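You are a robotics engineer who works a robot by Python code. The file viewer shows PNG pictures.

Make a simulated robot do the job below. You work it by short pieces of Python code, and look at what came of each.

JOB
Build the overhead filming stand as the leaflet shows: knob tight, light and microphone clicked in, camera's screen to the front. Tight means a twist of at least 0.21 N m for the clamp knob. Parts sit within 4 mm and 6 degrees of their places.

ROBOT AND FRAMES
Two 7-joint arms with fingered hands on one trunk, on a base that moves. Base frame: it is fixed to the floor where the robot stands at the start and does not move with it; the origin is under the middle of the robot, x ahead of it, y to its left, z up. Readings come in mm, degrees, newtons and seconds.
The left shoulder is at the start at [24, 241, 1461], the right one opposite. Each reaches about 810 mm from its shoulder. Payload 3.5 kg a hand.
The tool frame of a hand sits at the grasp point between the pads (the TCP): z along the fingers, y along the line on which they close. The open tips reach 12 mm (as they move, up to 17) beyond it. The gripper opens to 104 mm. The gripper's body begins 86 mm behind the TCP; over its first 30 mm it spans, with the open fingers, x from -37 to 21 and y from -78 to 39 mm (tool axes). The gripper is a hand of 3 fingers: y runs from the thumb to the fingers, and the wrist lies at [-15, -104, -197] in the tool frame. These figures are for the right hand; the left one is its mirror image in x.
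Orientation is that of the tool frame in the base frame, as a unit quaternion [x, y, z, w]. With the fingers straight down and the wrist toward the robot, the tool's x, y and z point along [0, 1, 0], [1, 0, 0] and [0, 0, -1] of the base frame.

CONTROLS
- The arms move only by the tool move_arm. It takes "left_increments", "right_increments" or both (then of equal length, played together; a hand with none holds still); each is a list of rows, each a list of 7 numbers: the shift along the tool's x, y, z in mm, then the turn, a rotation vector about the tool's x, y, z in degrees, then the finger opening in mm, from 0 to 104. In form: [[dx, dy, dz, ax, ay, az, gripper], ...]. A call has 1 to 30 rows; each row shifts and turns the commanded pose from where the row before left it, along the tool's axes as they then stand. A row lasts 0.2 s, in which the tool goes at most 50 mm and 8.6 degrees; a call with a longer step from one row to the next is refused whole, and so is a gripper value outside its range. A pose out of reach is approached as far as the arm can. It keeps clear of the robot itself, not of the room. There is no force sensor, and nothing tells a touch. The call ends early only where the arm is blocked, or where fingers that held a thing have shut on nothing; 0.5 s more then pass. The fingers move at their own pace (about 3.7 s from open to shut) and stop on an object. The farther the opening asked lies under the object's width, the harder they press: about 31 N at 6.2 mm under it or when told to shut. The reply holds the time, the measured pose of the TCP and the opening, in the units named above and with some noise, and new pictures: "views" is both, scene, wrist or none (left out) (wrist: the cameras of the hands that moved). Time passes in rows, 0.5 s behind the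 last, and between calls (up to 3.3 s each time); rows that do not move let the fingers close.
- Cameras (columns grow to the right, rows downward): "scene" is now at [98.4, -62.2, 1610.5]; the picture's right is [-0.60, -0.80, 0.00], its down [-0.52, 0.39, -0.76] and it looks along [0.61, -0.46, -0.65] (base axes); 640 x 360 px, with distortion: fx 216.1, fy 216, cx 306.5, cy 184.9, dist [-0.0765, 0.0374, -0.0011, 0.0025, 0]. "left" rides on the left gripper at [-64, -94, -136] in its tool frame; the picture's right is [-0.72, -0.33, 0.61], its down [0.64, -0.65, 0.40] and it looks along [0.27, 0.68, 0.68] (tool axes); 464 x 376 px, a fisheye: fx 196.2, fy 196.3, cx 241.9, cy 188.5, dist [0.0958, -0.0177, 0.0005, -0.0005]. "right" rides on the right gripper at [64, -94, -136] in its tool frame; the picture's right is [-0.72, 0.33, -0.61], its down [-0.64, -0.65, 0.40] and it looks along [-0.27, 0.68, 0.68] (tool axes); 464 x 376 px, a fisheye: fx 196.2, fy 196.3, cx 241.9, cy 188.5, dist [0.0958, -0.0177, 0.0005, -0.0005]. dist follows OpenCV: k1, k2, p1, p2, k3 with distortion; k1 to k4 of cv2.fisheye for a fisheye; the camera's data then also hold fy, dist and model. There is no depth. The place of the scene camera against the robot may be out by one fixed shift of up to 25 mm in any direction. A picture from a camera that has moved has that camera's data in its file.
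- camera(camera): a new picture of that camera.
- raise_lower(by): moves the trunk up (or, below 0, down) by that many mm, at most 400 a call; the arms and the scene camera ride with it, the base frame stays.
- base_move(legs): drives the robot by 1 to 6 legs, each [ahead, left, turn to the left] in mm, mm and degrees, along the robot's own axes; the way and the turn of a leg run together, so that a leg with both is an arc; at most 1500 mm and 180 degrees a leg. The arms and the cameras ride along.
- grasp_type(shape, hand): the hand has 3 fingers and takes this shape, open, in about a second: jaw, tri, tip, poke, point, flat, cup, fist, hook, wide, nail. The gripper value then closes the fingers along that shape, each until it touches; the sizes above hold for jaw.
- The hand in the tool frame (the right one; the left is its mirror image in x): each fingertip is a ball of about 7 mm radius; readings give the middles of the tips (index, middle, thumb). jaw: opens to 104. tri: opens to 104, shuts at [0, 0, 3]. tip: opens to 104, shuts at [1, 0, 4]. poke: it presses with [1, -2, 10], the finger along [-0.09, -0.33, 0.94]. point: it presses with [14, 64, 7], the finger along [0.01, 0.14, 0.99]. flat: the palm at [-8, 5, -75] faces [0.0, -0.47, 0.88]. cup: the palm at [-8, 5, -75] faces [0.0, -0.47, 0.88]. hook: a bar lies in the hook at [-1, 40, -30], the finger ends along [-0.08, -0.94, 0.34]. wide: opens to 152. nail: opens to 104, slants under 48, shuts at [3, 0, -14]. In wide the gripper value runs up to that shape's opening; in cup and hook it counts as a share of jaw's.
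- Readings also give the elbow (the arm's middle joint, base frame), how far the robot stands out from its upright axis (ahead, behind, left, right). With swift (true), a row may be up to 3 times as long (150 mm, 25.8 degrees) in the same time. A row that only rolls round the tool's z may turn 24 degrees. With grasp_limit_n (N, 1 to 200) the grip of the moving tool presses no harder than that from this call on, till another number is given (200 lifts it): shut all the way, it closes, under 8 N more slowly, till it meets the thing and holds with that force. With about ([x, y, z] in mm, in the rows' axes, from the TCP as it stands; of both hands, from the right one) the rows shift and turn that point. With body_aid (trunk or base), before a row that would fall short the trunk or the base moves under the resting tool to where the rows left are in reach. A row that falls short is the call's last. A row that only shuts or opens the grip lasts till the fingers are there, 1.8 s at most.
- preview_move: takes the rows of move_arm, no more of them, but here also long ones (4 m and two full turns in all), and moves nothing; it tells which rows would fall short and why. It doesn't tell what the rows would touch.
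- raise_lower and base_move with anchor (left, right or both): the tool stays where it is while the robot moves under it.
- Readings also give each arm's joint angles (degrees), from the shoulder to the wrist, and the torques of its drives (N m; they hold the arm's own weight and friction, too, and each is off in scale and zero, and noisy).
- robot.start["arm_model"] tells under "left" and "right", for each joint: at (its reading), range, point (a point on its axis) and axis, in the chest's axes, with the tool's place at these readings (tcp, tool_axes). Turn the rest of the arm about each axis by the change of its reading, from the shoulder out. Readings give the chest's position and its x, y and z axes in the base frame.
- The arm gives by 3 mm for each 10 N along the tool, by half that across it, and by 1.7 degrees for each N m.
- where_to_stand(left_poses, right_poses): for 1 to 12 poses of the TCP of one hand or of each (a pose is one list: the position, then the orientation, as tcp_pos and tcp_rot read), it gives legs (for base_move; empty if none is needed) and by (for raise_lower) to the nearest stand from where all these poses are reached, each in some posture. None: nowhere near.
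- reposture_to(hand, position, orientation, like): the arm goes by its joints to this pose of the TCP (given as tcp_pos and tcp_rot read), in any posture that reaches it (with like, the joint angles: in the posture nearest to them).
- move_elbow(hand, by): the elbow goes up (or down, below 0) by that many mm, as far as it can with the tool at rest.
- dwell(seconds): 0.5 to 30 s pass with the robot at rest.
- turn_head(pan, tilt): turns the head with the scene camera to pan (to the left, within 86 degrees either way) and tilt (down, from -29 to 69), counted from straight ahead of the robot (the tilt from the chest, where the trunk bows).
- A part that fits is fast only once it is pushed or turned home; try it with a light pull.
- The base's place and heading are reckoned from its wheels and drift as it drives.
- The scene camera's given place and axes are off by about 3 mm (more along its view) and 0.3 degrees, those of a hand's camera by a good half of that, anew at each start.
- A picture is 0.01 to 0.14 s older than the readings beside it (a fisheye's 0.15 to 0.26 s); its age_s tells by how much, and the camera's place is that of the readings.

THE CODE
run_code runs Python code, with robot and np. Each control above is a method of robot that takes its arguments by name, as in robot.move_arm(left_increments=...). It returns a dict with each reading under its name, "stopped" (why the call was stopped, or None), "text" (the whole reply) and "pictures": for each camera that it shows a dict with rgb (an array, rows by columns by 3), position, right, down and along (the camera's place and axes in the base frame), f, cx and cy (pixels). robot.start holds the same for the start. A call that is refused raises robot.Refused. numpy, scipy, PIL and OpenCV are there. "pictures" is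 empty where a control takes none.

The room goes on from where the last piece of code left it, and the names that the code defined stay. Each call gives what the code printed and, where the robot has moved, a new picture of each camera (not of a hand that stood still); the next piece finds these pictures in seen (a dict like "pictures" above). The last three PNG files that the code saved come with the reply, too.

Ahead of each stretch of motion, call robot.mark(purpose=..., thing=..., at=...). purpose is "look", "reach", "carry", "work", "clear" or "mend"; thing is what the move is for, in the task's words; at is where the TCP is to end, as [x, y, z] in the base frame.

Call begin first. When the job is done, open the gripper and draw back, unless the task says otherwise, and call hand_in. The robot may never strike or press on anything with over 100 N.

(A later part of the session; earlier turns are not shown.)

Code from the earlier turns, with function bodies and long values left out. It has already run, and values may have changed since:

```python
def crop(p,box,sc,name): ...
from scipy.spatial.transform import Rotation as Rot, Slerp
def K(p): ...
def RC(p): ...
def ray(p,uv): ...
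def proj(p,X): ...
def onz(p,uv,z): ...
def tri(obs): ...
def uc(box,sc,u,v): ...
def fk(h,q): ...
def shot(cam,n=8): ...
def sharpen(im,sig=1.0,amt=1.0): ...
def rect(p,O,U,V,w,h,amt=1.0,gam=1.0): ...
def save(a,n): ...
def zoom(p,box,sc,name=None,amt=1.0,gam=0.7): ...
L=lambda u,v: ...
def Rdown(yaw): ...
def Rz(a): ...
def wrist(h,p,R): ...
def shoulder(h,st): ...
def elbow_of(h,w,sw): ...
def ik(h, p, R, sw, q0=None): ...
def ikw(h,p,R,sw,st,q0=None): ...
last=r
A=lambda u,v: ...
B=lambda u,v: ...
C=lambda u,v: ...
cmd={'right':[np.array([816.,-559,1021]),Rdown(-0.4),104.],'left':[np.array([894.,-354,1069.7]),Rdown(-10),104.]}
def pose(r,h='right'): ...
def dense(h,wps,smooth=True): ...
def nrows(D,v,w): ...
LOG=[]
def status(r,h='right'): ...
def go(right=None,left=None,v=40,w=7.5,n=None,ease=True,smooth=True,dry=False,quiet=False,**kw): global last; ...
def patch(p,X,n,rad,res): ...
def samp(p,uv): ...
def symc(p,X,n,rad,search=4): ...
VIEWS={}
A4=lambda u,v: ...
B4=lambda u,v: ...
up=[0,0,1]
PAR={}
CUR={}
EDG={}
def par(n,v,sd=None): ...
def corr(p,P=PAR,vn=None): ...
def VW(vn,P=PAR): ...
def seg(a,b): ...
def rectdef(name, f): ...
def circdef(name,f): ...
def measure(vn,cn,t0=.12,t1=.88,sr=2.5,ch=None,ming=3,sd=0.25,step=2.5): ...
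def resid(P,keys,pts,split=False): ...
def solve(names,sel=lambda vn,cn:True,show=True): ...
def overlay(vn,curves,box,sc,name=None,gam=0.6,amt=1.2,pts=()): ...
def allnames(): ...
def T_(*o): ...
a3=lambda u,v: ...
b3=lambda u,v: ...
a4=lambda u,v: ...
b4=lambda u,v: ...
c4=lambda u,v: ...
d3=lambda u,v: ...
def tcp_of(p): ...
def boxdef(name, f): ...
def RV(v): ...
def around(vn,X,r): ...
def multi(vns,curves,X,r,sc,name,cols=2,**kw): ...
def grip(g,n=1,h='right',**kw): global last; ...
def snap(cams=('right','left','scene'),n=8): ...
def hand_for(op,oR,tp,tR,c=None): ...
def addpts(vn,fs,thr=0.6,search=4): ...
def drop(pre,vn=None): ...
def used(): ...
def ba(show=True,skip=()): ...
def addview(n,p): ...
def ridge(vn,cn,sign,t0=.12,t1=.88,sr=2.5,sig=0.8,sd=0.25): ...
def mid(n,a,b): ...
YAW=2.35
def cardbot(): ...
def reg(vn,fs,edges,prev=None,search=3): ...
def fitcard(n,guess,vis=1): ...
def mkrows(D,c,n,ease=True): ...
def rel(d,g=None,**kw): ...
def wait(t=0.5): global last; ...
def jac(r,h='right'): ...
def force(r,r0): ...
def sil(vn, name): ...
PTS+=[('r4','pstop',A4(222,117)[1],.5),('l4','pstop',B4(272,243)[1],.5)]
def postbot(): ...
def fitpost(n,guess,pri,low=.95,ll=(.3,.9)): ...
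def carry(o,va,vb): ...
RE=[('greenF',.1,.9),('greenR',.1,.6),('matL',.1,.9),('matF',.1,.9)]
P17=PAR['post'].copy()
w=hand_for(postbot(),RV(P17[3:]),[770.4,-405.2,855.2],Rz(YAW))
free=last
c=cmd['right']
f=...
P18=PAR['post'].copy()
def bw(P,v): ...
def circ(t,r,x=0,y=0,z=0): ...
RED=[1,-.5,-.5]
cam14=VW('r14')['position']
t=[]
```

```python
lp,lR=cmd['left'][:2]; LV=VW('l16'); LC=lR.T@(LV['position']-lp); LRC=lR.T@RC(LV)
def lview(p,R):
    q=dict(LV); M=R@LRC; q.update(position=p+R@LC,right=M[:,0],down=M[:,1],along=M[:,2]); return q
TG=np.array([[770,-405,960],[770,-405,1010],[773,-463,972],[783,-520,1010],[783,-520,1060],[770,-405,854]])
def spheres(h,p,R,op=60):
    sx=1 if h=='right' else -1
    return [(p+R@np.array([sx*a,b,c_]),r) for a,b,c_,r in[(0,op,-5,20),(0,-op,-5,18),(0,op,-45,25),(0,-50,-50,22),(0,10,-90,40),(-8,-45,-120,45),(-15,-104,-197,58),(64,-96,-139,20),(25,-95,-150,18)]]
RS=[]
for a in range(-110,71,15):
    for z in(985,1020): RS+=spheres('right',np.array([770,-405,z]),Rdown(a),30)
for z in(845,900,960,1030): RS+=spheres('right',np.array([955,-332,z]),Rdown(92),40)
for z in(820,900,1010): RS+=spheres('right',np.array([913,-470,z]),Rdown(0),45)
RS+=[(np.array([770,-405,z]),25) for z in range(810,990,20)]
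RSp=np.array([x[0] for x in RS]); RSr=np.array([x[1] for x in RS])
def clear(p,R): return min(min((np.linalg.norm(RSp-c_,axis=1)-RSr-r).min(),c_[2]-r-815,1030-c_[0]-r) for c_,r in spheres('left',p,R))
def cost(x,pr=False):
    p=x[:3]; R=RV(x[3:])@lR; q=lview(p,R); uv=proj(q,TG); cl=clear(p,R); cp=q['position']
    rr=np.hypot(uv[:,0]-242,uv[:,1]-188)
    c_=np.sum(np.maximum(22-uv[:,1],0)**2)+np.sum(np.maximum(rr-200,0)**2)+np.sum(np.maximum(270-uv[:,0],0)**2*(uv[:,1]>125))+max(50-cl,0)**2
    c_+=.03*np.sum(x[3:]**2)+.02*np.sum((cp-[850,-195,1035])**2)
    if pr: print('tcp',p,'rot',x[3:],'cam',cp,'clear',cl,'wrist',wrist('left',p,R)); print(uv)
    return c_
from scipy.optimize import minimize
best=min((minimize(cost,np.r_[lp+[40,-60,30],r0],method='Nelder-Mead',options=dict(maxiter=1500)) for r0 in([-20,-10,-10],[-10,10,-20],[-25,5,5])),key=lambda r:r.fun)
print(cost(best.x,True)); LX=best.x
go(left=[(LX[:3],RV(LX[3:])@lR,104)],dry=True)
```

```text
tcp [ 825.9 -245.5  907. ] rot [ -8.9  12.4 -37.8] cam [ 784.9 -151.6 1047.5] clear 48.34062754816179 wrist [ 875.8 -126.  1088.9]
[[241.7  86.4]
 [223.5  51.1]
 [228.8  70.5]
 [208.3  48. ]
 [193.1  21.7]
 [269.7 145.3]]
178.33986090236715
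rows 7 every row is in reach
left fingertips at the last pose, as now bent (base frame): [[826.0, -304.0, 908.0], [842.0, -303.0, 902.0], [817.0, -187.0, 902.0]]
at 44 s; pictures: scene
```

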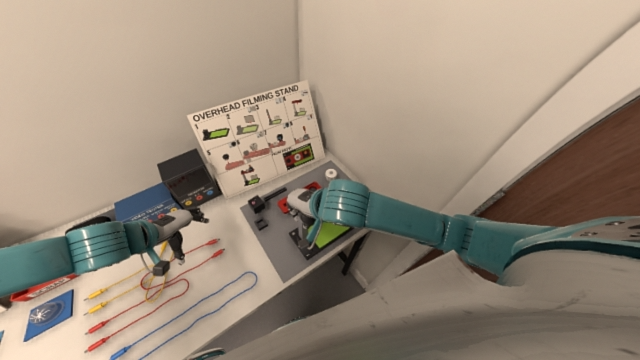

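```python
robot.mark(purpose="clear",thing="post",at=[775,-450,948])
grip(48)
robot.mark(purpose="reach",thing="red arm",at=[912.8,-472,820.5])
c=cmd['right']
go(right=[([773,-440,948],Rdown(YAW),62),([800,-468,948],Rdown(YAW),74),([885,-473,920],Rdown(YAW),76),([912.8,-472,870],Rdown(YAW),76),([912.8,-472,838],Rdown(YAW),76)],left=[(LX[:3],RV(LX[3:])@lR,104)],v=30)
wait(); snap()
```

```text
r t 45.9 stop None pos [ 770.6 -403.6  944.8] err [ 0.5 -0.2  0.1] rot err [-0.22, -0.22, -0.12] open 48.1
   tips [[6.9, 31.1, 4.2], [-11.6, 29.8, 3.8], [-0.4, -31.4, 3.6]] elbow [503.3, -635.5, 1049.7] q [20.3, 32.6, -49.3, 133.3, 9.4, -88.5, 44.1] tq [7.06, 1.35, 3.01, 3.38, -0.51, 0.37, 0.03] chest [459.9, -237.7, 1301.8]
r t 48.7 stop None pos [ 911.6 -470.5  837. ] err [-1.2  1.5 -1. ] rot err [0.0, 0.0, 0.08] open 74.7
   tips [[5.3, 44.8, 4.0], [-11.0, 45.2, 3.8], [-0.3, -46.2, 3.3]] elbow [557.6, -613.8, 1056.8] q [30.1, 25.8, -45.9, 88.6, 17.5, -58.1, 32.2] tq [10.55, 1.47, 3.84, 3.5, -0.32, 0.47, 0.04] chest [458.7, -236.7, 1299.5]
l t 48.7 stop None pos [ 824.8 -247.4  905. ] err [-1.1 -1.9 -2. ] rot err [0.09, 0.13, -0.18] open 103.8
   tips [[-6.1, 57.1, 3.1], [10.8, 59.3, 4.1], [0.2, -59.2, 1.0]] elbow [819.0, 35.9, 1313.9] q [101.3, 19.9, -146.3, 96.2, -160.1, -13.7, -99.3] tq [12.88, -0.21, 3.58, -1.19, 0.18, -0.36, -0.21] chest [458.7, -236.7, 1299.5]
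r t 49.2 stop None pos [ 911.7 -470.6  837.2] err [-1.1  1.4 -0.8] rot err [0.0, 0.0, 0.08] open 74.7
   tips [[5.3, 44.8, 4.0], [-11.0, 45.2, 3.8], [-0.3, -46.2, 3.3]] elbow [557.6, -613.8, 1056.8] q [30.1, 25.8, -45.9, 88.6, 17.5, -58.1, 32.2] tq [10.51, 1.31, 3.79, 3.59, -0.3, 0.42, 0.04] chest [458.5, -236.6, 1299.5]
view 20 tcp from camera [ 912.9 -471.6  838.2] minus cmd [0.1 0.4 0.2] [-0.08, -0.04, 0.11]
at 49 s; pictures: scene, right, left
```

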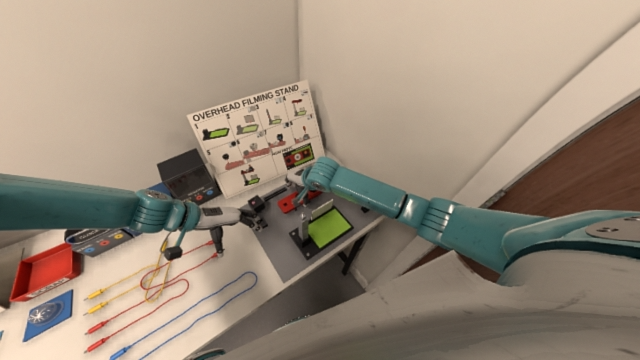

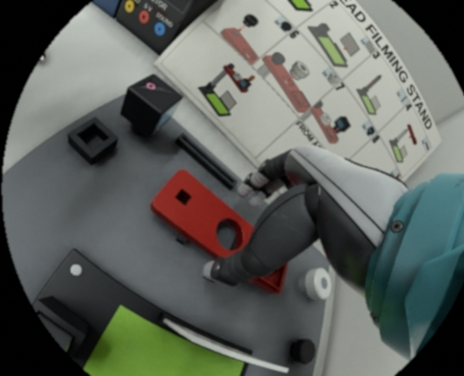

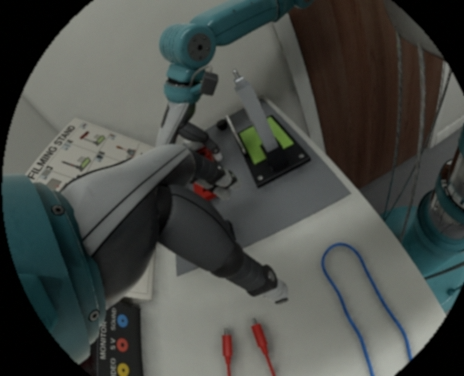

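```python
reg('r20',['screwB','pink','sq'],[('matL',.4,.9),('greenB',.03,.17),('greenL',.5,.95)])
reg('l20',['screwB','screwF'],[('matL',.05,.4),('greenF',.1,.9),('greenR',.4,.9),('matF',.05,.4)],search=5)
measure('l20','matL',.05,.97,ming=12)
def truetcp(vn):
    v=PAR['v_'+vn]; p=VIEWS[vn]; tp,tR=tcp_of(p); return p['position']+v[:3]+RV(v[3:])@(tp-p['position']),RV(v[3:])@tR
print('true-cmd',truetcp('r20')[0]-cmd['right'][0])
go(right=[([912.8,-472,820.5],Rdown(YAW),64)],v=9)
grip(0,grasp_limit_n=25); wait(); snap()
reg('r21',['screwB','pink'],[('matL',.4,.9),('greenB',.03,.17),('greenL',.5,.95),('matB',.2,.4)])
multi(['r21','l21'],['bar'],[913,-460,820],70,5,'a.png')
```

```text
r20 screwB [-0.1  0.1] 0.13; r20 pink [-0.1  0.4] 0.37; r20 sq [-0.3  0.1] 0.17; 
rms 0.48 bad: {}
v_r20 [0.38, 0.07, -0.0, 0.02, -0.02, 0.02] +- [0.3, 0.3, 0.24, 0.09, 0.1, 0.04]
rms 0.47 bad: {}
l20 screwB [ 1.3 -1.3] 0.24; l20 screwF [ 0.9 -1.3] 0.13; 
rms 0.41 bad: {}
v_l20 [1.72, 1.5, -0.06, 0.0, -0.1, 0.14] +- [0.66, 0.3, 0.73, 0.09, 0.11, 0.07]
rms 0.42 bad: {}
true-cmd [0.6 0.6 0.3]
r t 50.4 stop None pos [ 912.1 -472.8  820.7] err [-0.7 -0.8  0.2] rot err [0.0, 0.0, 0.08] open 65.2
   tips [[5.4, 39.5, 4.5], [-11.1, 38.9, 4.0], [-0.5, -39.2, 2.2]] elbow [558.9, -609.3, 1054.3] q [29.5, 24.8, -46.3, 85.1, 16.6, -54.9, 31.9] tq [9.86, 0.93, 3.63, 3.54, -0.32, 0.43, 0.04] chest [458.6, -236.6, 1299.5]
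r t 52.1 stop None pos [ 912.  -473.   820.5] err [-0.8 -1.   0. ] rot err [0.0, 0.0, 0.08] open 43.0
   tips [[6.2, 28.2, 4.4], [-11.2, 28.8, 4.1], [-0.2, -32.5, 3.4]] elbow [556.4, -607.5, 1055.4] q [29.5, 24.8, -46.3, 85.1, 16.6, -54.8, 31.9] tq [10.8, 1.17, 3.91, 3.73, -0.24, 0.48, 0.05] chest [458.6, -236.7, 1299.5]
r t 52.6 stop None pos [ 912.1 -472.8  820.8] err [-0.7 -0.8  0.3] rot err [0.0, 0.0, 0.08] open 41.4
   tips [[6.2, 28.2, 4.4], [-11.2, 28.8, 4.1], [-0.2, -32.5, 3.4]] elbow [556.8, -609.8, 1054.1] q [29.5, 24.8, -46.3, 85.1, 16.6, -54.9, 31.9] tq [10.61, 0.97, 3.64, 3.64, -0.29, 0.45, 0.04] chest [458.6, -236.7, 1299.5]
view 21 tcp from camera [ 913.6 -471.5  820.7] minus cmd [0.8 0.5 0.2] [-0.09, 0.01, 0.07]
r21 screwB [-0.5 -1.1] 0.15; r21 pink [ 0.2 -0.6] 0.45; 
rms 0.42 bad: {}
v_r21 [0.24, -0.46, -0.68, 0.01, 0.08, 0.1] +- [0.22, 0.25, 0.24, 0.08, 0.07, 0.04]
rms 0.43 bad: {}
at 53 s; pictures: scene, right, a.png
```

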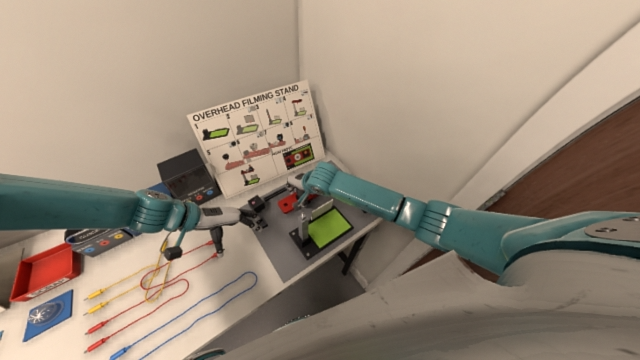

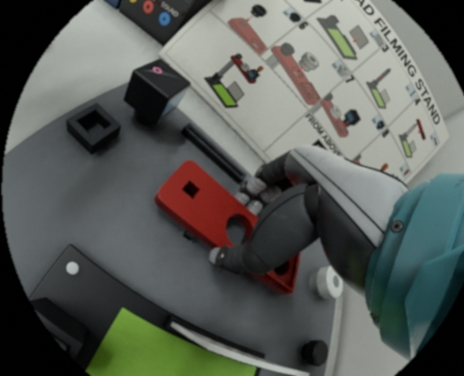

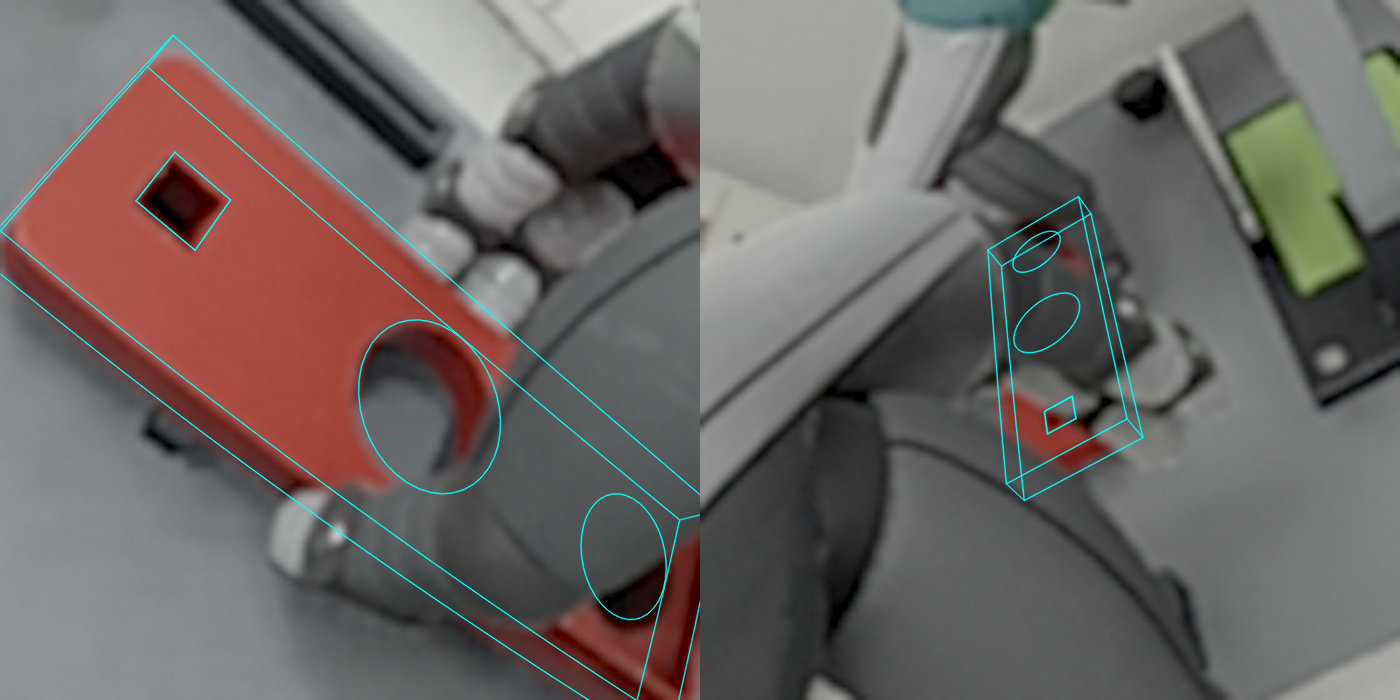

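```python
BAR0=PAR['bar'].copy(); BAREDG={k_:EDG[k_] for k_ in EDG if k_[1].startswith('bar')}; drop('bar')
PAR['bard'][[2,3]]=[141,11]
def fitbar(vn,guess,pri,extra=None):
    drop('bar'); par('bar',guess,pri)
    for it in range(3):
        s_=3 if it==0 else 1.5
        measure(vn,'barTB',.07,.45,sr=s_,ch=[0,.5,.5]); measure(vn,'barTF',.07,.38,sr=s_,ch=[1,0,0]); measure(vn,'barUF',.07,.38,sr=s_,ch=[0,.5,.5]); measure(vn,'barTL',.2,.8,sr=s_,ch=[1,-.5,-.5],sd=.6)
        measure(vn,'barh1',-.12,.45,sr=s_,ch=[1,0,0])
        for e in 'FBLR': measure(vn,'barqT'+e,.3,.7,sr=s_,ch=[1,0,0],sd=.15)
        if extra: extra(s_)
        solve(['bar'],lambda v,c:c.startswith('bar'),show=it==2)
    return PAR['bar'].copy()
B21=fitbar('r21',BAR0*[1,1,1,0,0,1],[2,2,.3,.5,1,3])
robot.mark(purpose="carry",thing="red arm",at=[773,-458,970])
w=hand_for(B21[:3],Rz(B21[5]),[770.5,-405.8,1001.5],Rz(YAW)); c=cmd['right']
go(right=[(c[0]+[0,0,50],c[1],0),([895,-470,960],c[1],0),([835,-464,1003],w[1],0),(w[0],w[1],0)],v=28)
wait(); snap(); free=last
```

```text
rms 0.87 bad: {('r21', 'barh1'): -0.2, ('r21', 'barqTL'): -0.6}
rms 0.83 bad: {('r21', 'barqTL'): -0.6}
bar [910.29, -419.11, 822.5, 0.23, 0.77, 2.07] +- [0.14, 0.08, 0.22, 0.28, 0.19, 0.21]
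rms 0.83 bad: {('r21', 'barqTL'): -0.6}
r t 55.4 stop None pos [ 772.7 -458.7  999.9] err [-0.6 -0.   0.4] rot err [0.0, -0.16, -0.2] open 41.2
   tips [[6.2, 28.2, 4.4], [-11.2, 28.8, 4.1], [-0.5, -32.1, 2.1]] elbow [507.2, -681.0, 1086.8] q [24.6, 41.6, -40.1, 139.9, 23.0, -92.7, 46.2] tq [7.96, 2.27, 3.71, 2.61, -0.51, 0.38, 0.02] chest [459.1, -235.7, 1301.3]
r t 55.9 stop None pos [ 773.  -458.6  999.9] err [-0.3  0.1  0.4] rot err [0.0, 0.0, -0.2] open 41.2
   tips [[6.2, 28.2, 4.4], [-11.2, 28.8, 4.1], [-0.5, -32.1, 2.1]] elbow [507.2, -681.0, 1086.8] q [24.7, 41.5, -40.1, 139.8, 23.1, -92.8, 46.2] tq [8.18, 2.27, 3.84, 2.65, -0.59, 0.43, 0.02] chest [459.1, -235.6, 1301.3]
view 22 tcp from camera [ 773.4 -457.1 1000.2] minus cmd [0.1 1.6 0.7] [-0.08, -0.02, -0.11]
at 56 s; pictures: scene, right
```

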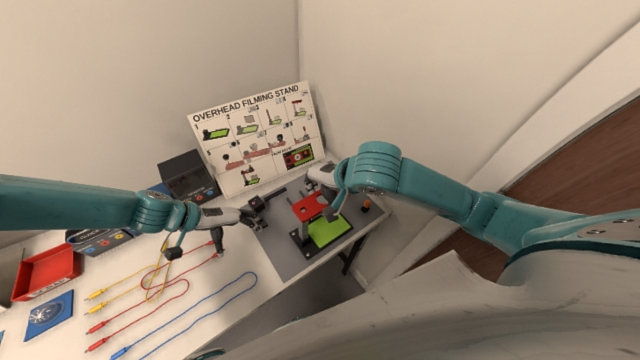

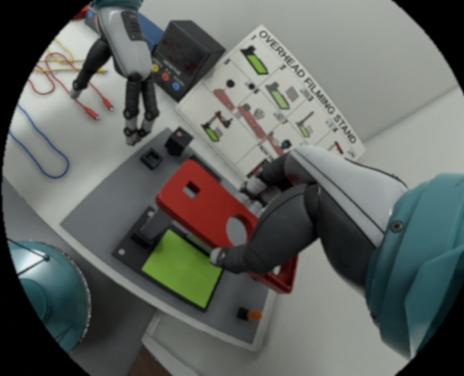

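```python
print(last['stands out'])
zoom(VW('l22'),(200,0,400,180),6,'a.png',gam=.6)
zoom(VW('s22'),(400,60,640,300),5,'b.png',gam=.8,amt=.5)
zoom(VW('r22'),(80,240,280,376),6,'c.png',gam=.7)
```

```text
[466.0, 240.0, 400.0, 501.0]
at 56 s; pictures: a.png, b.png, c.png
```

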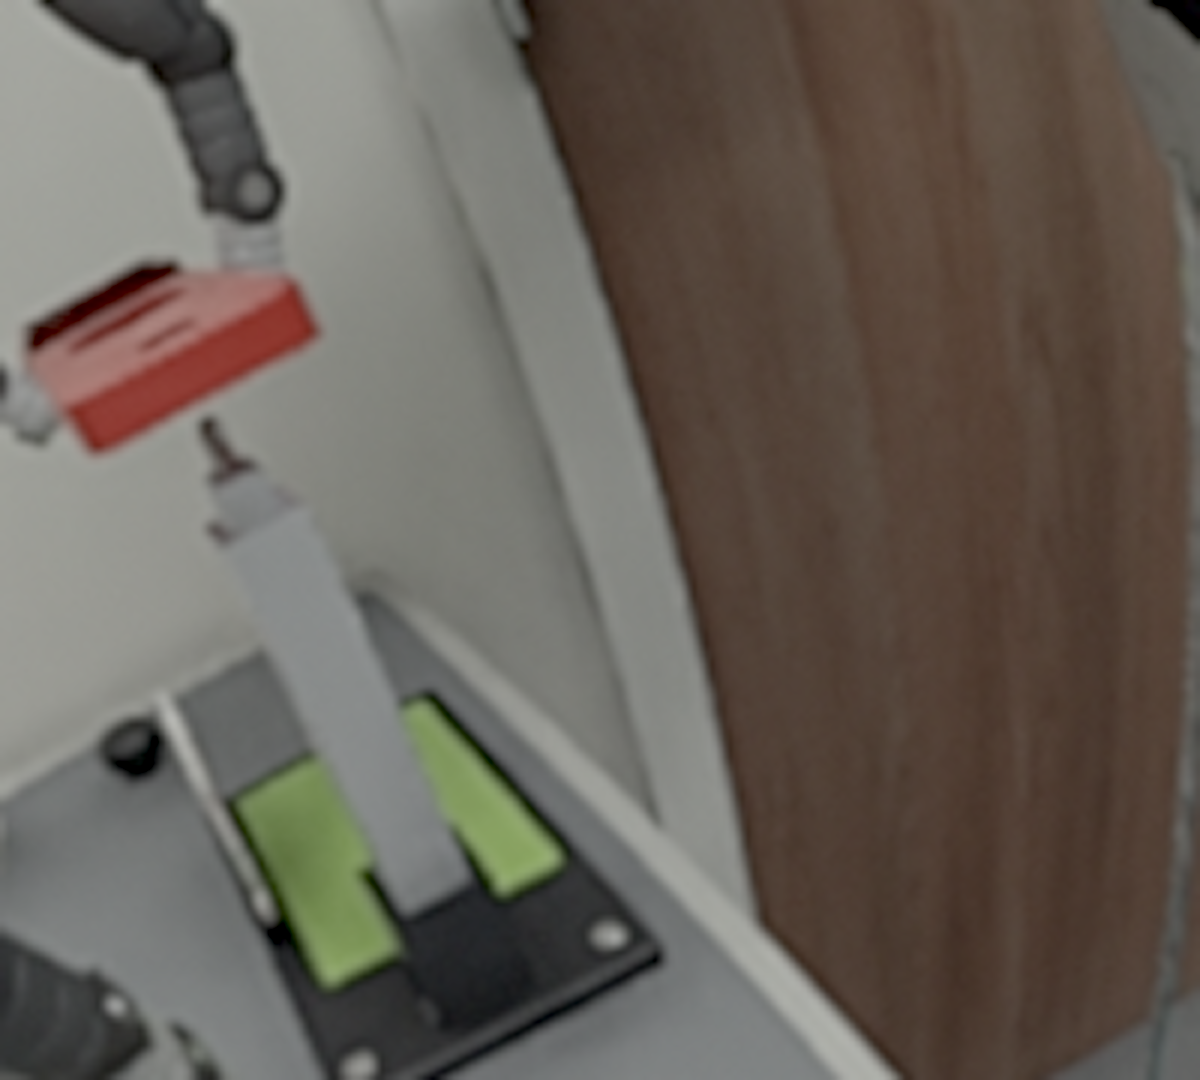

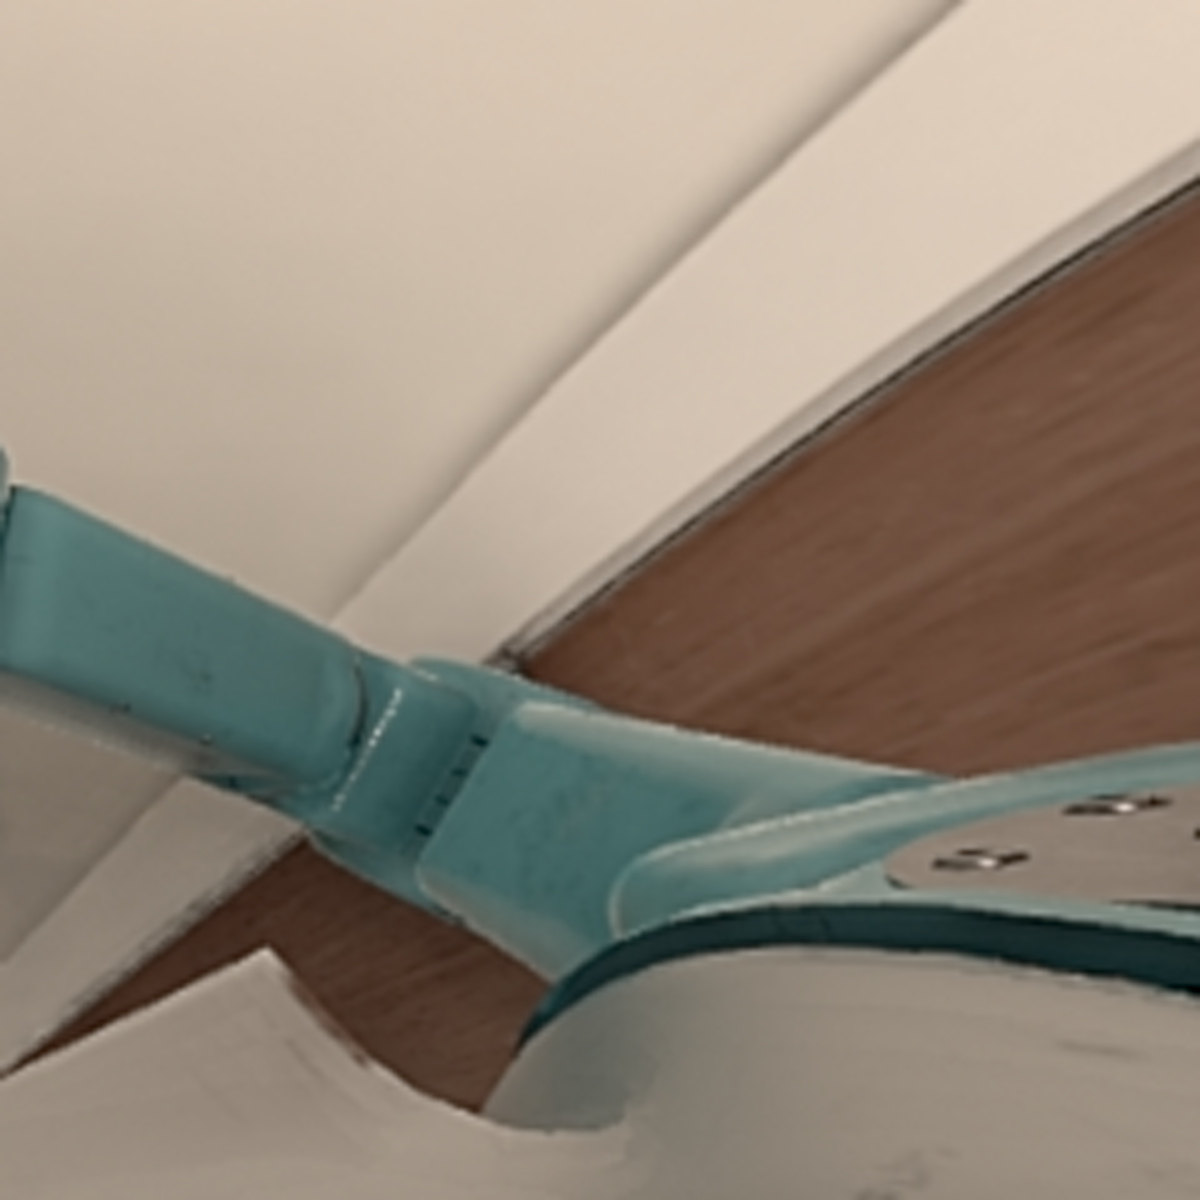

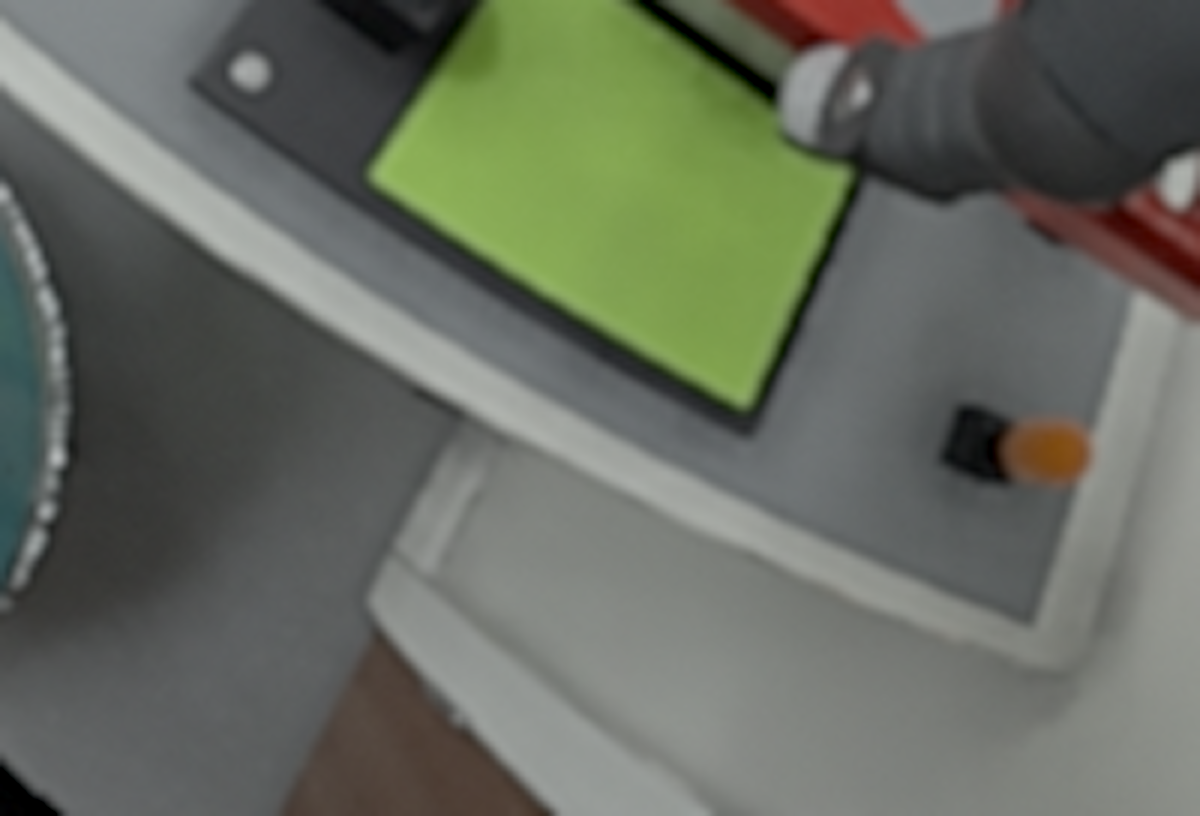

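```python
reg('r22',['screwB','screwF','pink'],[('greenF',.1,.9),('greenR',.1,.6),('greenL',.05,.7),('matL',.1,.9),('matF',.1,.9)])
LE=[('matL',.05,.4),('greenF',.1,.9),('greenR',.7,.9),('matF',.05,.4)]
reg('l22',['screwB','screwF'],LE)
SE=[('matL',.05,.4),('greenF',.1,.9),('greenR',.05,.4),('matF',.05,.9),('greenL',.05,.4)]
reg('s22',['screwB','screwF'],SE); reg('s21',['screwB','screwF'],SE); reg('l21',['screwB','screwF'],LE)
for uv in [(368,600),(392,552),(378,635),(285,810)]: print('floor',onz(VW('r22'),uc((80,240),6,*uv),0))
print('hinge',T_(('l22',uc((200,0),6,515,20)),('s22',uc((400,60),5,510,660))))
def fitpost2(spec,guess,pri):
    drop('post'); par('post',guess,pri); par('foot',[770.4,-405.4])
    for it in range(2):
        for v,t0,t1 in spec:
            drop('postV',v)
            for e in sil(v,'post'): measure(v,e,t0,t1,sr=2,ming=3,sd=.35)
        for k_ in EDG:
            if k_[1].startswith('postV'): EDG[k_][0][:,5]*=.5
        solve(['post'],lambda v,c:c.startswith('post'),show=it==1)
    print('foot',postbot())
fitpost2([('l22',.05,.65),('l21',.05,.65),('s21',.1,.65)],[770.5,-405.8,961.6,0,0,YAW],[1,1,.2,.4,.4,1])
def lx(s_):
    measure('l22','barUL',.2,.8,sr=s_,ch=[0,.5,.5]); measure('l22','barTL',.2,.8,sr=s_,ch=[0,.5,.5])
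B22=fitbar('r22',carry(B21,'r21','r22'),[2,2,1,2,2,3],lx); print(carry(B21,'r21','r22'))
multi(['r22','l22','s22','s21'],['bar','post','pspig','pstud'],[770,-415,980],40,8,'a.png')
```

```text
r22 screwB [-0.4 -0.5] 0.5; r22 screwF [-0.7 -0.6] 0.11; r22 pink [-0.3 -0.7] 0.15; 
rms 0.38 bad: {}
v_r22 [-0.17, -1.32, -0.78, 0.02, 0.02, -0.01] +- [0.59, 0.56, 0.33, 0.09, 0.1, 0.04]
rms 0.38 bad: {}
l22 screwB [-0.4 -0.1] 0.13; l22 screwF [-0.  -0.1] 0.21; 
rms 0.45 bad: {}
v_l22 [1.48, 1.42, -0.61, -0.02, -0.08, 0.16] +- [0.66, 0.35, 0.75, 0.1, 0.11, 0.07]
rms 0.46 bad: {}
s22 screwB [0.1 0.1] 0.33; s22 screwF [-0.   0.4] 0.56; 
rms 0.43 bad: {}
v_s22 [-0.29, 0.19, 0.47, 0.06, 0.01, -0.05] +- [0.97, 0.97, 0.88, 0.08, 0.09, 0.08]
rms 0.43 bad: {}
s21 screwB [ 0.1 -0.2] 0.12; s21 screwF [ 0.1 -0. ] 0.16; 
rms 0.26 bad: {}
v_s21 [-0.21, 0.29, 0.31, 0.06, 0.02, -0.04] +- [0.97, 0.97, 0.87, 0.08, 0.09, 0.08]
rms 0.27 bad: {}
l21 screwB [-0.1 -0. ] 0.12; l21 screwF [-0.1  0. ] 0.27; 
rms 0.42 bad: {}
v_l21 [1.68, 1.31, -0.15, 0.04, -0.07, 0.14] +- [0.66, 0.34, 0.72, 0.09, 0.11, 0.07]
rms 0.42 bad: {}
floor [ 552.4 -730.3    0. ]
floor [ 599.  -726.8    0. ]
floor [ 529.9 -753.3    0. ]
floor [ 354.4 -760.     0. ]
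hinge (array([ 526. , -823.7, 1015.6]), [[-6.9, -1.1], [2.1, 8.5]])
rms 1.2 bad: {('l22', 'postVFL'): 0.1, ('l21', 'postVFL'): 0.0}
post [771.1, -406.13, 961.6, 0.24, 1.04, 1.37] +- [0.17, 0.46, 0.2, 0.34, 0.17, 0.49]
rms 1.18 bad: {('l22', 'postVFL'): 0.1, ('l21', 'postVFL'): -0.0}
foot [ 768.4 -405.5  811.4]
rms 1.36 bad: {('r22', 'barh1'): -0.0, ('r22', 'barqTF'): 1.4, ('r22', 'barqTL'): -0.5}
rms 1.24 bad: {('r22', 'barh1'): 0.6, ('r22', 'barqTF'): 1.4, ('r22', 'barqTL'): -0.4}
bar [768.89, -406.79, 1003.45, 0.88, 1.09, 2.52] +- [0.09, 0.07, 0.11, 0.29, 0.2, 0.21]
rms 1.28 bad: {('r22', 'barh1'): 0.7, ('r22', 'barqTF'): 1.4}
[ 769.7 -405.7 1002.     0.3    0.7    2.1]
at 56 s; pictures: a.png
```

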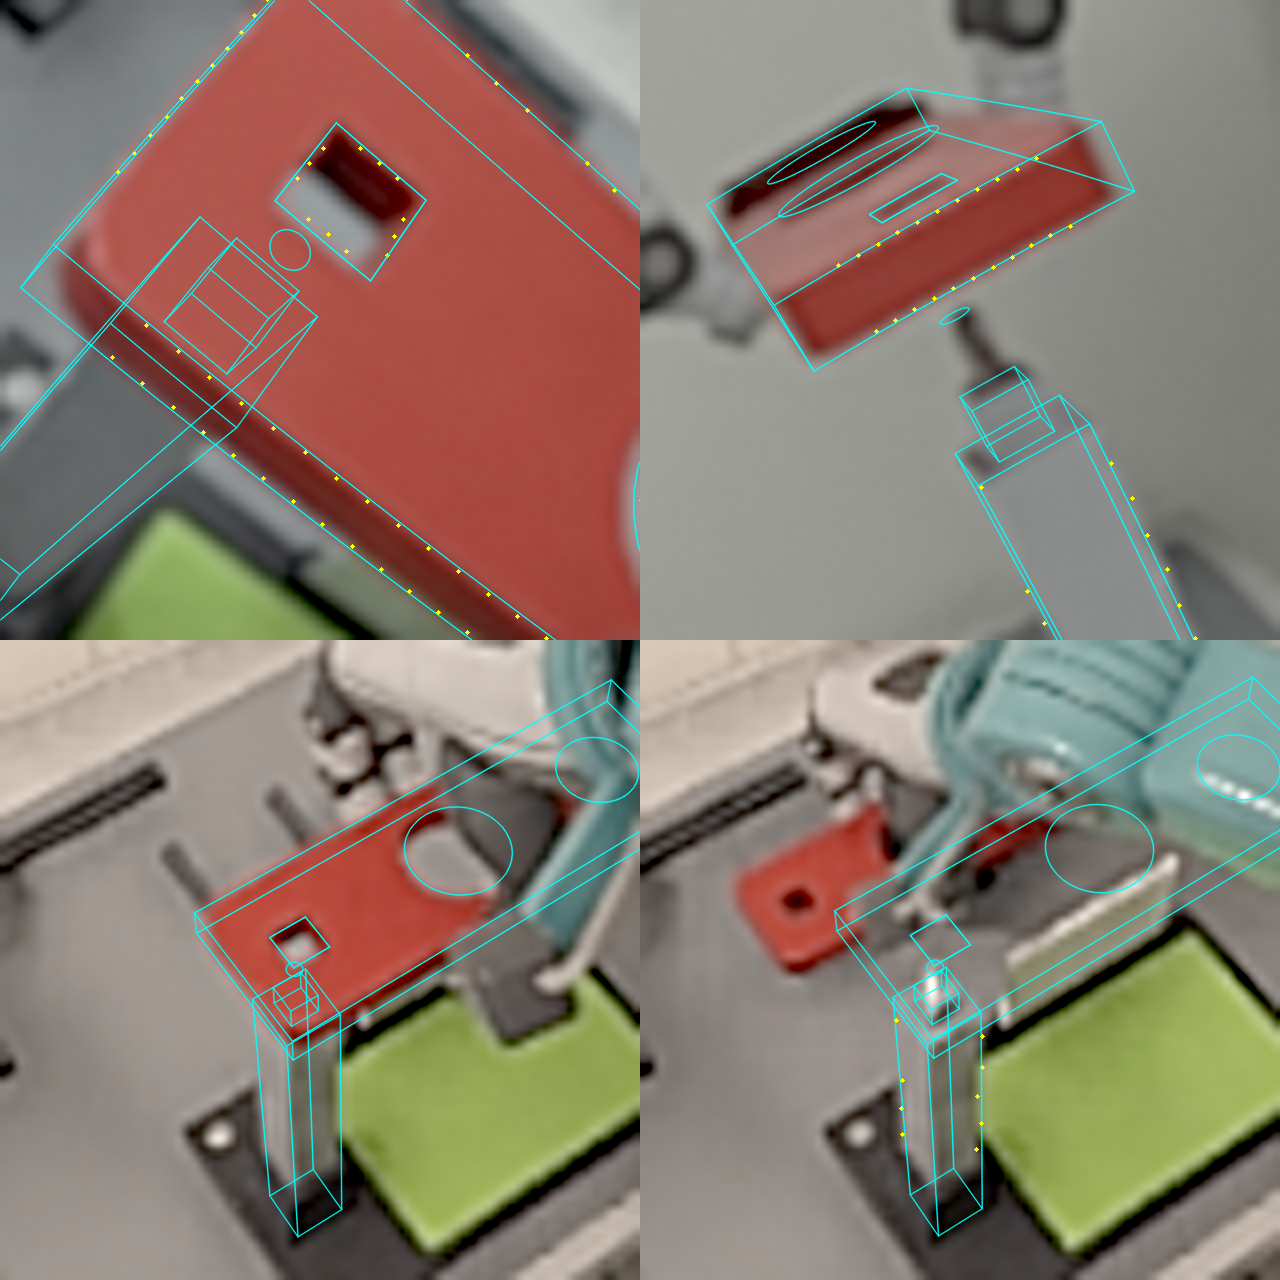

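```python
def swivel(q):
    p,R,pts=fk('right',q); w=wrist('right',p,R); a=np.arange(-30,120,.5)
    return a[np.argmin([np.linalg.norm(elbow_of('right',w,x)-pts[3]) for x in a])]
def Jq(q):
    p0,R0,_=fk('right',q); J=[]
    for i in range(7):
        dq=np.array(q,float); dq[i]+=.01; p1,R1,_=fk('right',dq); J.append(np.r_[(p1-p0),200*Rot.from_matrix(R1@np.linalg.inv(R0)).as_rotvec()]/.01)
    return np.array(J).T,p0,R0
def simpinv(q,p1,R1,n=12,Wt=np.ones(7)):
    q=np.array(q,float); p0,R0,_=fk('right',q); sl=Slerp([0,1],Rot.from_matrix([R0,R1]))
    for t in list(np.linspace(0,1,n+1)[1:])+[1]:
        J,p,R=Jq(q); e=np.r_[p0+(p1-p0)*t-p,200*(sl(t)*Rot.from_matrix(R).inv()).as_rotvec()]
        q=q+Wt*(np.linalg.pinv(J*Wt)@e)
    return q
Q=[[16.1,24.6,-5.4,124.7,26.5,-97.1,11.1],[17.1,32.6,-8.9,128.9,30.8,-94.5,19.0]]+[r['right_joint angles'] for r,_ in LOG]
for a,b in zip(Q,Q[1:]):
    p1,R1,_=fk('right',b); qs=simpinv(a,p1,R1); print(b,'swivel',swivel(a),'->',swivel(b),'pinv',swivel(qs))
```

```text
[17.1, 32.6, -8.9, 128.9, 30.8, -94.5, 19.0] swivel 26.0 -> 34.5 pinv 26.0
[38.5, 9.8, -38.8, 78.5, 13.3, -66.6, 24.7] swivel 34.5 -> 32.0 pinv 24.0
[36.8, 8.2, -39.5, 70.8, 11.6, -58.6, 24.5] swivel 32.0 -> 31.5 pinv 32.0
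[38.2, 9.4, -38.3, 78.3, 12.9, -66.6, 24.4] swivel 31.5 -> 31.5 pinv 31.5
[8.3, 34.0, -30.3, 117.2, 11.0, -66.7, 33.2] swivel 31.5 -> 43.0 pinv 42.5
[5.9, 36.2, -29.5, 116.4, 12.7, -60.2, 32.2] swivel 43.0 -> 46.0 pinv 46.0
[6.4, 35.7, -29.8, 116.1, 12.6, -60.5, 32.1] swivel 46.0 -> 45.5 pinv 45.5
[6.5, 35.1, -30.1, 114.5, 12.0, -59.2, 31.9] swivel 45.5 -> 45.0 pinv 45.0
[6.0, 33.1, -31.5, 114.3, 5.6, -60.4, 32.4] swivel 45.0 -> 42.5 pinv 42.5
[5.9, 33.0, -31.5, 114.0, 5.5, -59.9, 32.4] swivel 42.5 -> 42.5 pinv 42.5
[5.8, 33.0, -31.5, 114.2, 5.4, -60.2, 32.4] swivel 42.5 -> 42.5 pinv 42.5
[32.7, 6.1, -48.8, 100.5, 3.1, -85.4, 38.8] swivel 42.5 -> 30.0 pinv 22.5
[32.7, 6.3, -48.6, 100.6, 3.4, -85.3, 38.6] swivel 30.0 -> 30.0 pinv 30.0
[25.6, 29.7, -46.6, 139.2, 13.0, -100.9, 46.5] swivel 30.0 -> 41.5 pinv 34.5
[25.3, 30.5, -47.4, 138.7, 12.8, -99.2, 45.2] swivel 41.5 -> 42.5 pinv 42.5
[24.6, 31.2, -47.4, 138.0, 13.7, -96.9, 44.1] swivel 42.5 -> 43.0 pinv 43.0
[21.0, 32.5, -48.9, 134.2, 10.3, -90.1, 44.1] swivel 43.0 -> 43.5 pinv 43.5
[20.7, 32.6, -49.1, 133.8, 9.9, -89.4, 44.1] swivel 43.5 -> 43.5 pinv 43.5
[20.5, 32.5, -49.2, 133.5, 9.6, -88.9, 44.1] swivel 43.5 -> 43.5 pinv 43.5
[30.1, 25.8, -45.9, 88.6, 17.5, -58.1, 32.2] swivel 43.5 -> 47.0 pinv 48.0
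[29.5, 24.8, -46.3, 85.1, 16.6, -54.9, 31.9] swivel 47.0 -> 46.5 pinv 47.0
[24.6, 41.6, -40.1, 139.9, 23.0, -92.7, 46.2] swivel 46.5 -> 51.0 pinv 49.5
at 56 s; pictures: none, as the robot has not moved
```

```python
robot.mark(purpose="carry",thing="red arm (elbow down, clear of the door)",at=[774,-458,970])
last=robot.move_elbow(hand='right',by=-40); status(last); print(last['stands out'])
wait(); snap(); free=last
RE2=[('greenF',.1,.9),('greenR',.1,.6),('greenL',.05,.7),('matL',.1,.9),('matF',.1,.9)]
reg('r23',['screwF','pink'],RE2); reg('l23',['screwB','screwF'],LE,'l22'); reg('s23',['screwB','screwF'],SE,'s22')
print(carry(B21,'r21','r23'),carry(B22,'r22','r23'))
```

```text
r t 56.8 stop None pos [ 772.9 -458.7 1000. ] err [-0.4 -0.   0.5] rot err [0.08, -0.08, -0.2] open 40.7
   tips [[6.2, 28.2, 4.4], [-11.2, 28.8, 4.1], [-0.5, -32.1, 2.1]] elbow [490.3, -639.2, 1050.1] q [16.5, 32.2, -29.8, 139.8, 18.9, -96.9, 34.9] tq [6.81, 1.84, 3.02, 3.05, -0.54, 0.51, 0.02] chest [459.0, -235.7, 1301.7]
[466.0, 240.0, 400.0, 462.0]
r t 57.3 stop None pos [ 772.8 -458.6  999.6] err [-0.5  0.1  0.1] rot err [0.0, 0.0, -0.2] open 40.7
   tips [[6.2, 28.2, 4.4], [-11.2, 28.8, 4.1], [-0.5, -32.1, 2.1]] elbow [490.3, -639.2, 1050.1] q [16.5, 32.3, -30.0, 139.8, 18.8, -96.9, 34.9] tq [7.65, 2.39, 3.1, 3.07, -0.47, 0.51, 0.02] chest [459.0, -235.6, 1301.6]
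view 23 tcp from camera [ 773.3 -457.1  999.9] minus cmd [-0.   1.6  0.4] [-0.07, -0.02, -0.11]
r23 screwF [-0.8 -0.6] 0.11; r23 pink [-0.4 -0.6] 0.18; 
rms 0.38 bad: {}
v_r23 [-0.13, -1.46, -0.83, 0.04, 0.01, 0.01] +- [0.59, 0.56, 0.34, 0.09, 0.1, 0.04]
rms 0.38 bad: {}
l23 screwB [-0.1 -0.1] 0.06; l23 screwF [0.1 0. ] 0.21; 
rms 0.43 bad: {}
v_l23 [1.64, 1.46, -0.54, -0.02, -0.09, 0.16] +- [0.66, 0.34, 0.73, 0.1, 0.11, 0.07]
rms 0.44 bad: {}
s23 screwB [-0.   0.2] 0.32; s23 screwF [-0.2  0.7] 0.53; 
rms 0.43 bad: {}
v_s23 [-0.22, 0.17, 0.39, 0.06, 0.01, -0.06] +- [0.97, 0.97, 0.88, 0.08, 0.09, 0.08]
rms 0.43 bad: {}
[ 769.6 -405.8 1001.7    0.3    0.7    2.1] [ 768.8 -406.8 1003.1    0.9    1.1    2.5]
at 57 s; pictures: scene
```

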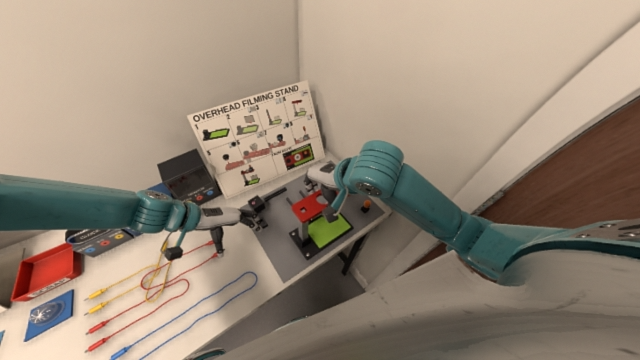

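```python
PAR['postd'][2]=5.5
par('pt',[770.5,-405.8,961.6,YAW],[1.5,1.5,.3,1.5]); par('pf',[770.4,-405.4],.35)
def pR(P):
    d=np.r_[P['pt'][:2]-P['pf'],130.]; d/=np.linalg.norm(d); return RV(np.degrees(np.cross([0,0,1],d)))@Rz(P['pt'][3])
boxdef('pp',lambda P:(P['pt'][:3],pR(P),10,10,150))
boxdef('pspig',lambda P:(P['pt'][:3]+pR(P)@[0,0,9.5],pR(P),5.5,5.5,9.5))
CUR['pstud']=lambda P,t:P['pt'][:3]+circ(t,2.5,0,0,22.7)@pR(P).T
CUR['ppax']=lambda P,t:P['pt'][:3]+np.c_[0*t,0*t,10+12.7*t]@pR(P).T
def fitpp(spec,ax=()):
    drop('pp')
    for it in range(2):
        for v,t0,t1 in spec:
            drop('ppV',v)
            for e in sil(v,'pp'): measure(v,e,t0,t1,sr=2,ming=3,sd=.35)
        for k_ in EDG:
            if k_[1].startswith('ppV'): EDG[k_][0][:,5]*=.3
        for v,sg in ax: ridge(v,'ppax',sg,.3,.8,sr=2,sd=.15)
        solve(['pt','pf'],lambda v,c:c.startswith('pp'),show=it==1)
drop('post')
fitpp([('l23',.05,.65),('s21',.1,.65),('s23',.2,.65),('r23',.3,.68),('r22',.3,.68)],[('l23',-1)])
def fitbar(vn,guess,pri,extra=None):
    drop('bar'); par('bar',guess,pri)
    for it in range(3):
        s_=3 if it==0 else 1.5
        measure(vn,'barTB',.07,.45,sr=s_,ch=[1,-.5,-.5]); measure(vn,'barTF',.07,.38,sr=s_,ch=[1,0,0]); measure(vn,'barUF',.07,.38,sr=s_,ch=[1,-.5,-.5],sd=.5); measure(vn,'barTL',.2,.8,sr=s_,ch=[1,-.5,-.5])
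        for e in 'BR': measure(vn,'barqT'+e,.3,.7,sr=s_,ch=[1,0,0],sd=.2)
        for e in 'FL': measure(vn,'barqT'+e,.3,.7,sr=s_,ch=[1,-.5,-.5],sd=.3)
        if extra: extra(s_)
        for k_ in EDG:
            if k_[1].startswith('bar') and k_[1] not in('barqTB','barqTR','barTF'): EDG[k_][0][:,5]=0
        solve(['bar'],lambda v,c:c.startswith('bar'),show=it==2)
    return PAR['bar'].copy()
B21=fitbar('r21',BAR0*[1,1,1,0,0,1],[2,2,.3,.5,1,3])
CUR['barO']=lambda P,t:P['bar'][None,:3]+0*t[:,None]
def lxn(n):
    def f(s_):
        l='l%d'%n; sv='s%d'%n
        measure(l,'barUL',.2,.8,sr=s_,ch=[0,.5,.5]); measure(l,'barTL',.2,.8,sr=s_,ch=[0,.5,.5])
        measure(sv,'barTB',.07,.35,sr=s_,ch=RED); measure(sv,'barTL',.2,.8,sr=s_,ch=RED); measure(sv,'barUF',.07,.28,sr=s_,ch=RED,sd=.5)
        drop('barO'); PTS.append((l,'barO',symc(VW(l),PAR['bar'][:3],up,10,2)[0],.2))
    return f
B23=fitbar('r23',carry(B21,'r21','r23'),[2,2,1,2,2,3],lxn(23)); print(carry(B21,'r21','r23'))
multi(['r23','l23','s23'],['bar','pp','pspig','pstud'],[770,-415,970],40,8,'a.png')
```

```text
rms 1.2 bad: {('l23', 'ppVFL'): 0.2, ('s23', 'ppVFR'): 0.1, ('s23', 'ppVBL'): -0.5, ('r23', 'ppVBL'): 0.1, ('r22', 'ppVBL'): 0.3}
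pt [770.21, -406.4, 961.6, -0.11] +- [0.1, 0.31, 0.3, 0.5]
pf [770.17, -405.38] +- [0.21, 0.25]
rms 1.18 bad: {('l23', 'ppVFL'): 0.2, ('s23', 'ppVFR'): 0.1, ('s23', 'ppVBL'): -0.5, ('r23', 'ppVBL'): 0.1, ('r22', 'ppVBL'): 0.3}
rms 0.72 bad: {('r21', 'barqTR'): 0.8}
rms 0.72 bad: {('r21', 'barqTR'): 0.8}
bar [910.37, -419.55, 822.42, 0.17, 0.93, 1.91] +- [0.18, 0.06, 0.27, 0.34, 0.23, 0.23]
rms 0.72 bad: {('r21', 'barqTR'): 0.8}
rms 0.97 bad: {('r23', 'barqTR'): 0.5, ('s23', 'barTL'): 0.7, ('s23', 'barUF'): 1.2, ('l23', 'barO'): [-0.8, -0.5]}
rms 0.95 bad: {('r23', 'barqTR'): 0.5, ('s23', 'barTL'): 0.7, ('s23', 'barUF'): 1.2}
bar [769.28, -406.53, 1002.37, 3.28, 0.01, 3.74] +- [0.11, 0.05, 0.14, 0.38, 0.2, 0.25]
rms 0.91 bad: {('s23', 'barTL'): 0.7, ('s23', 'barUF'): 1.2}
[ 769.7 -406.2 1001.6    0.2    0.8    1.9]
at 57 s; pictures: a.png
```

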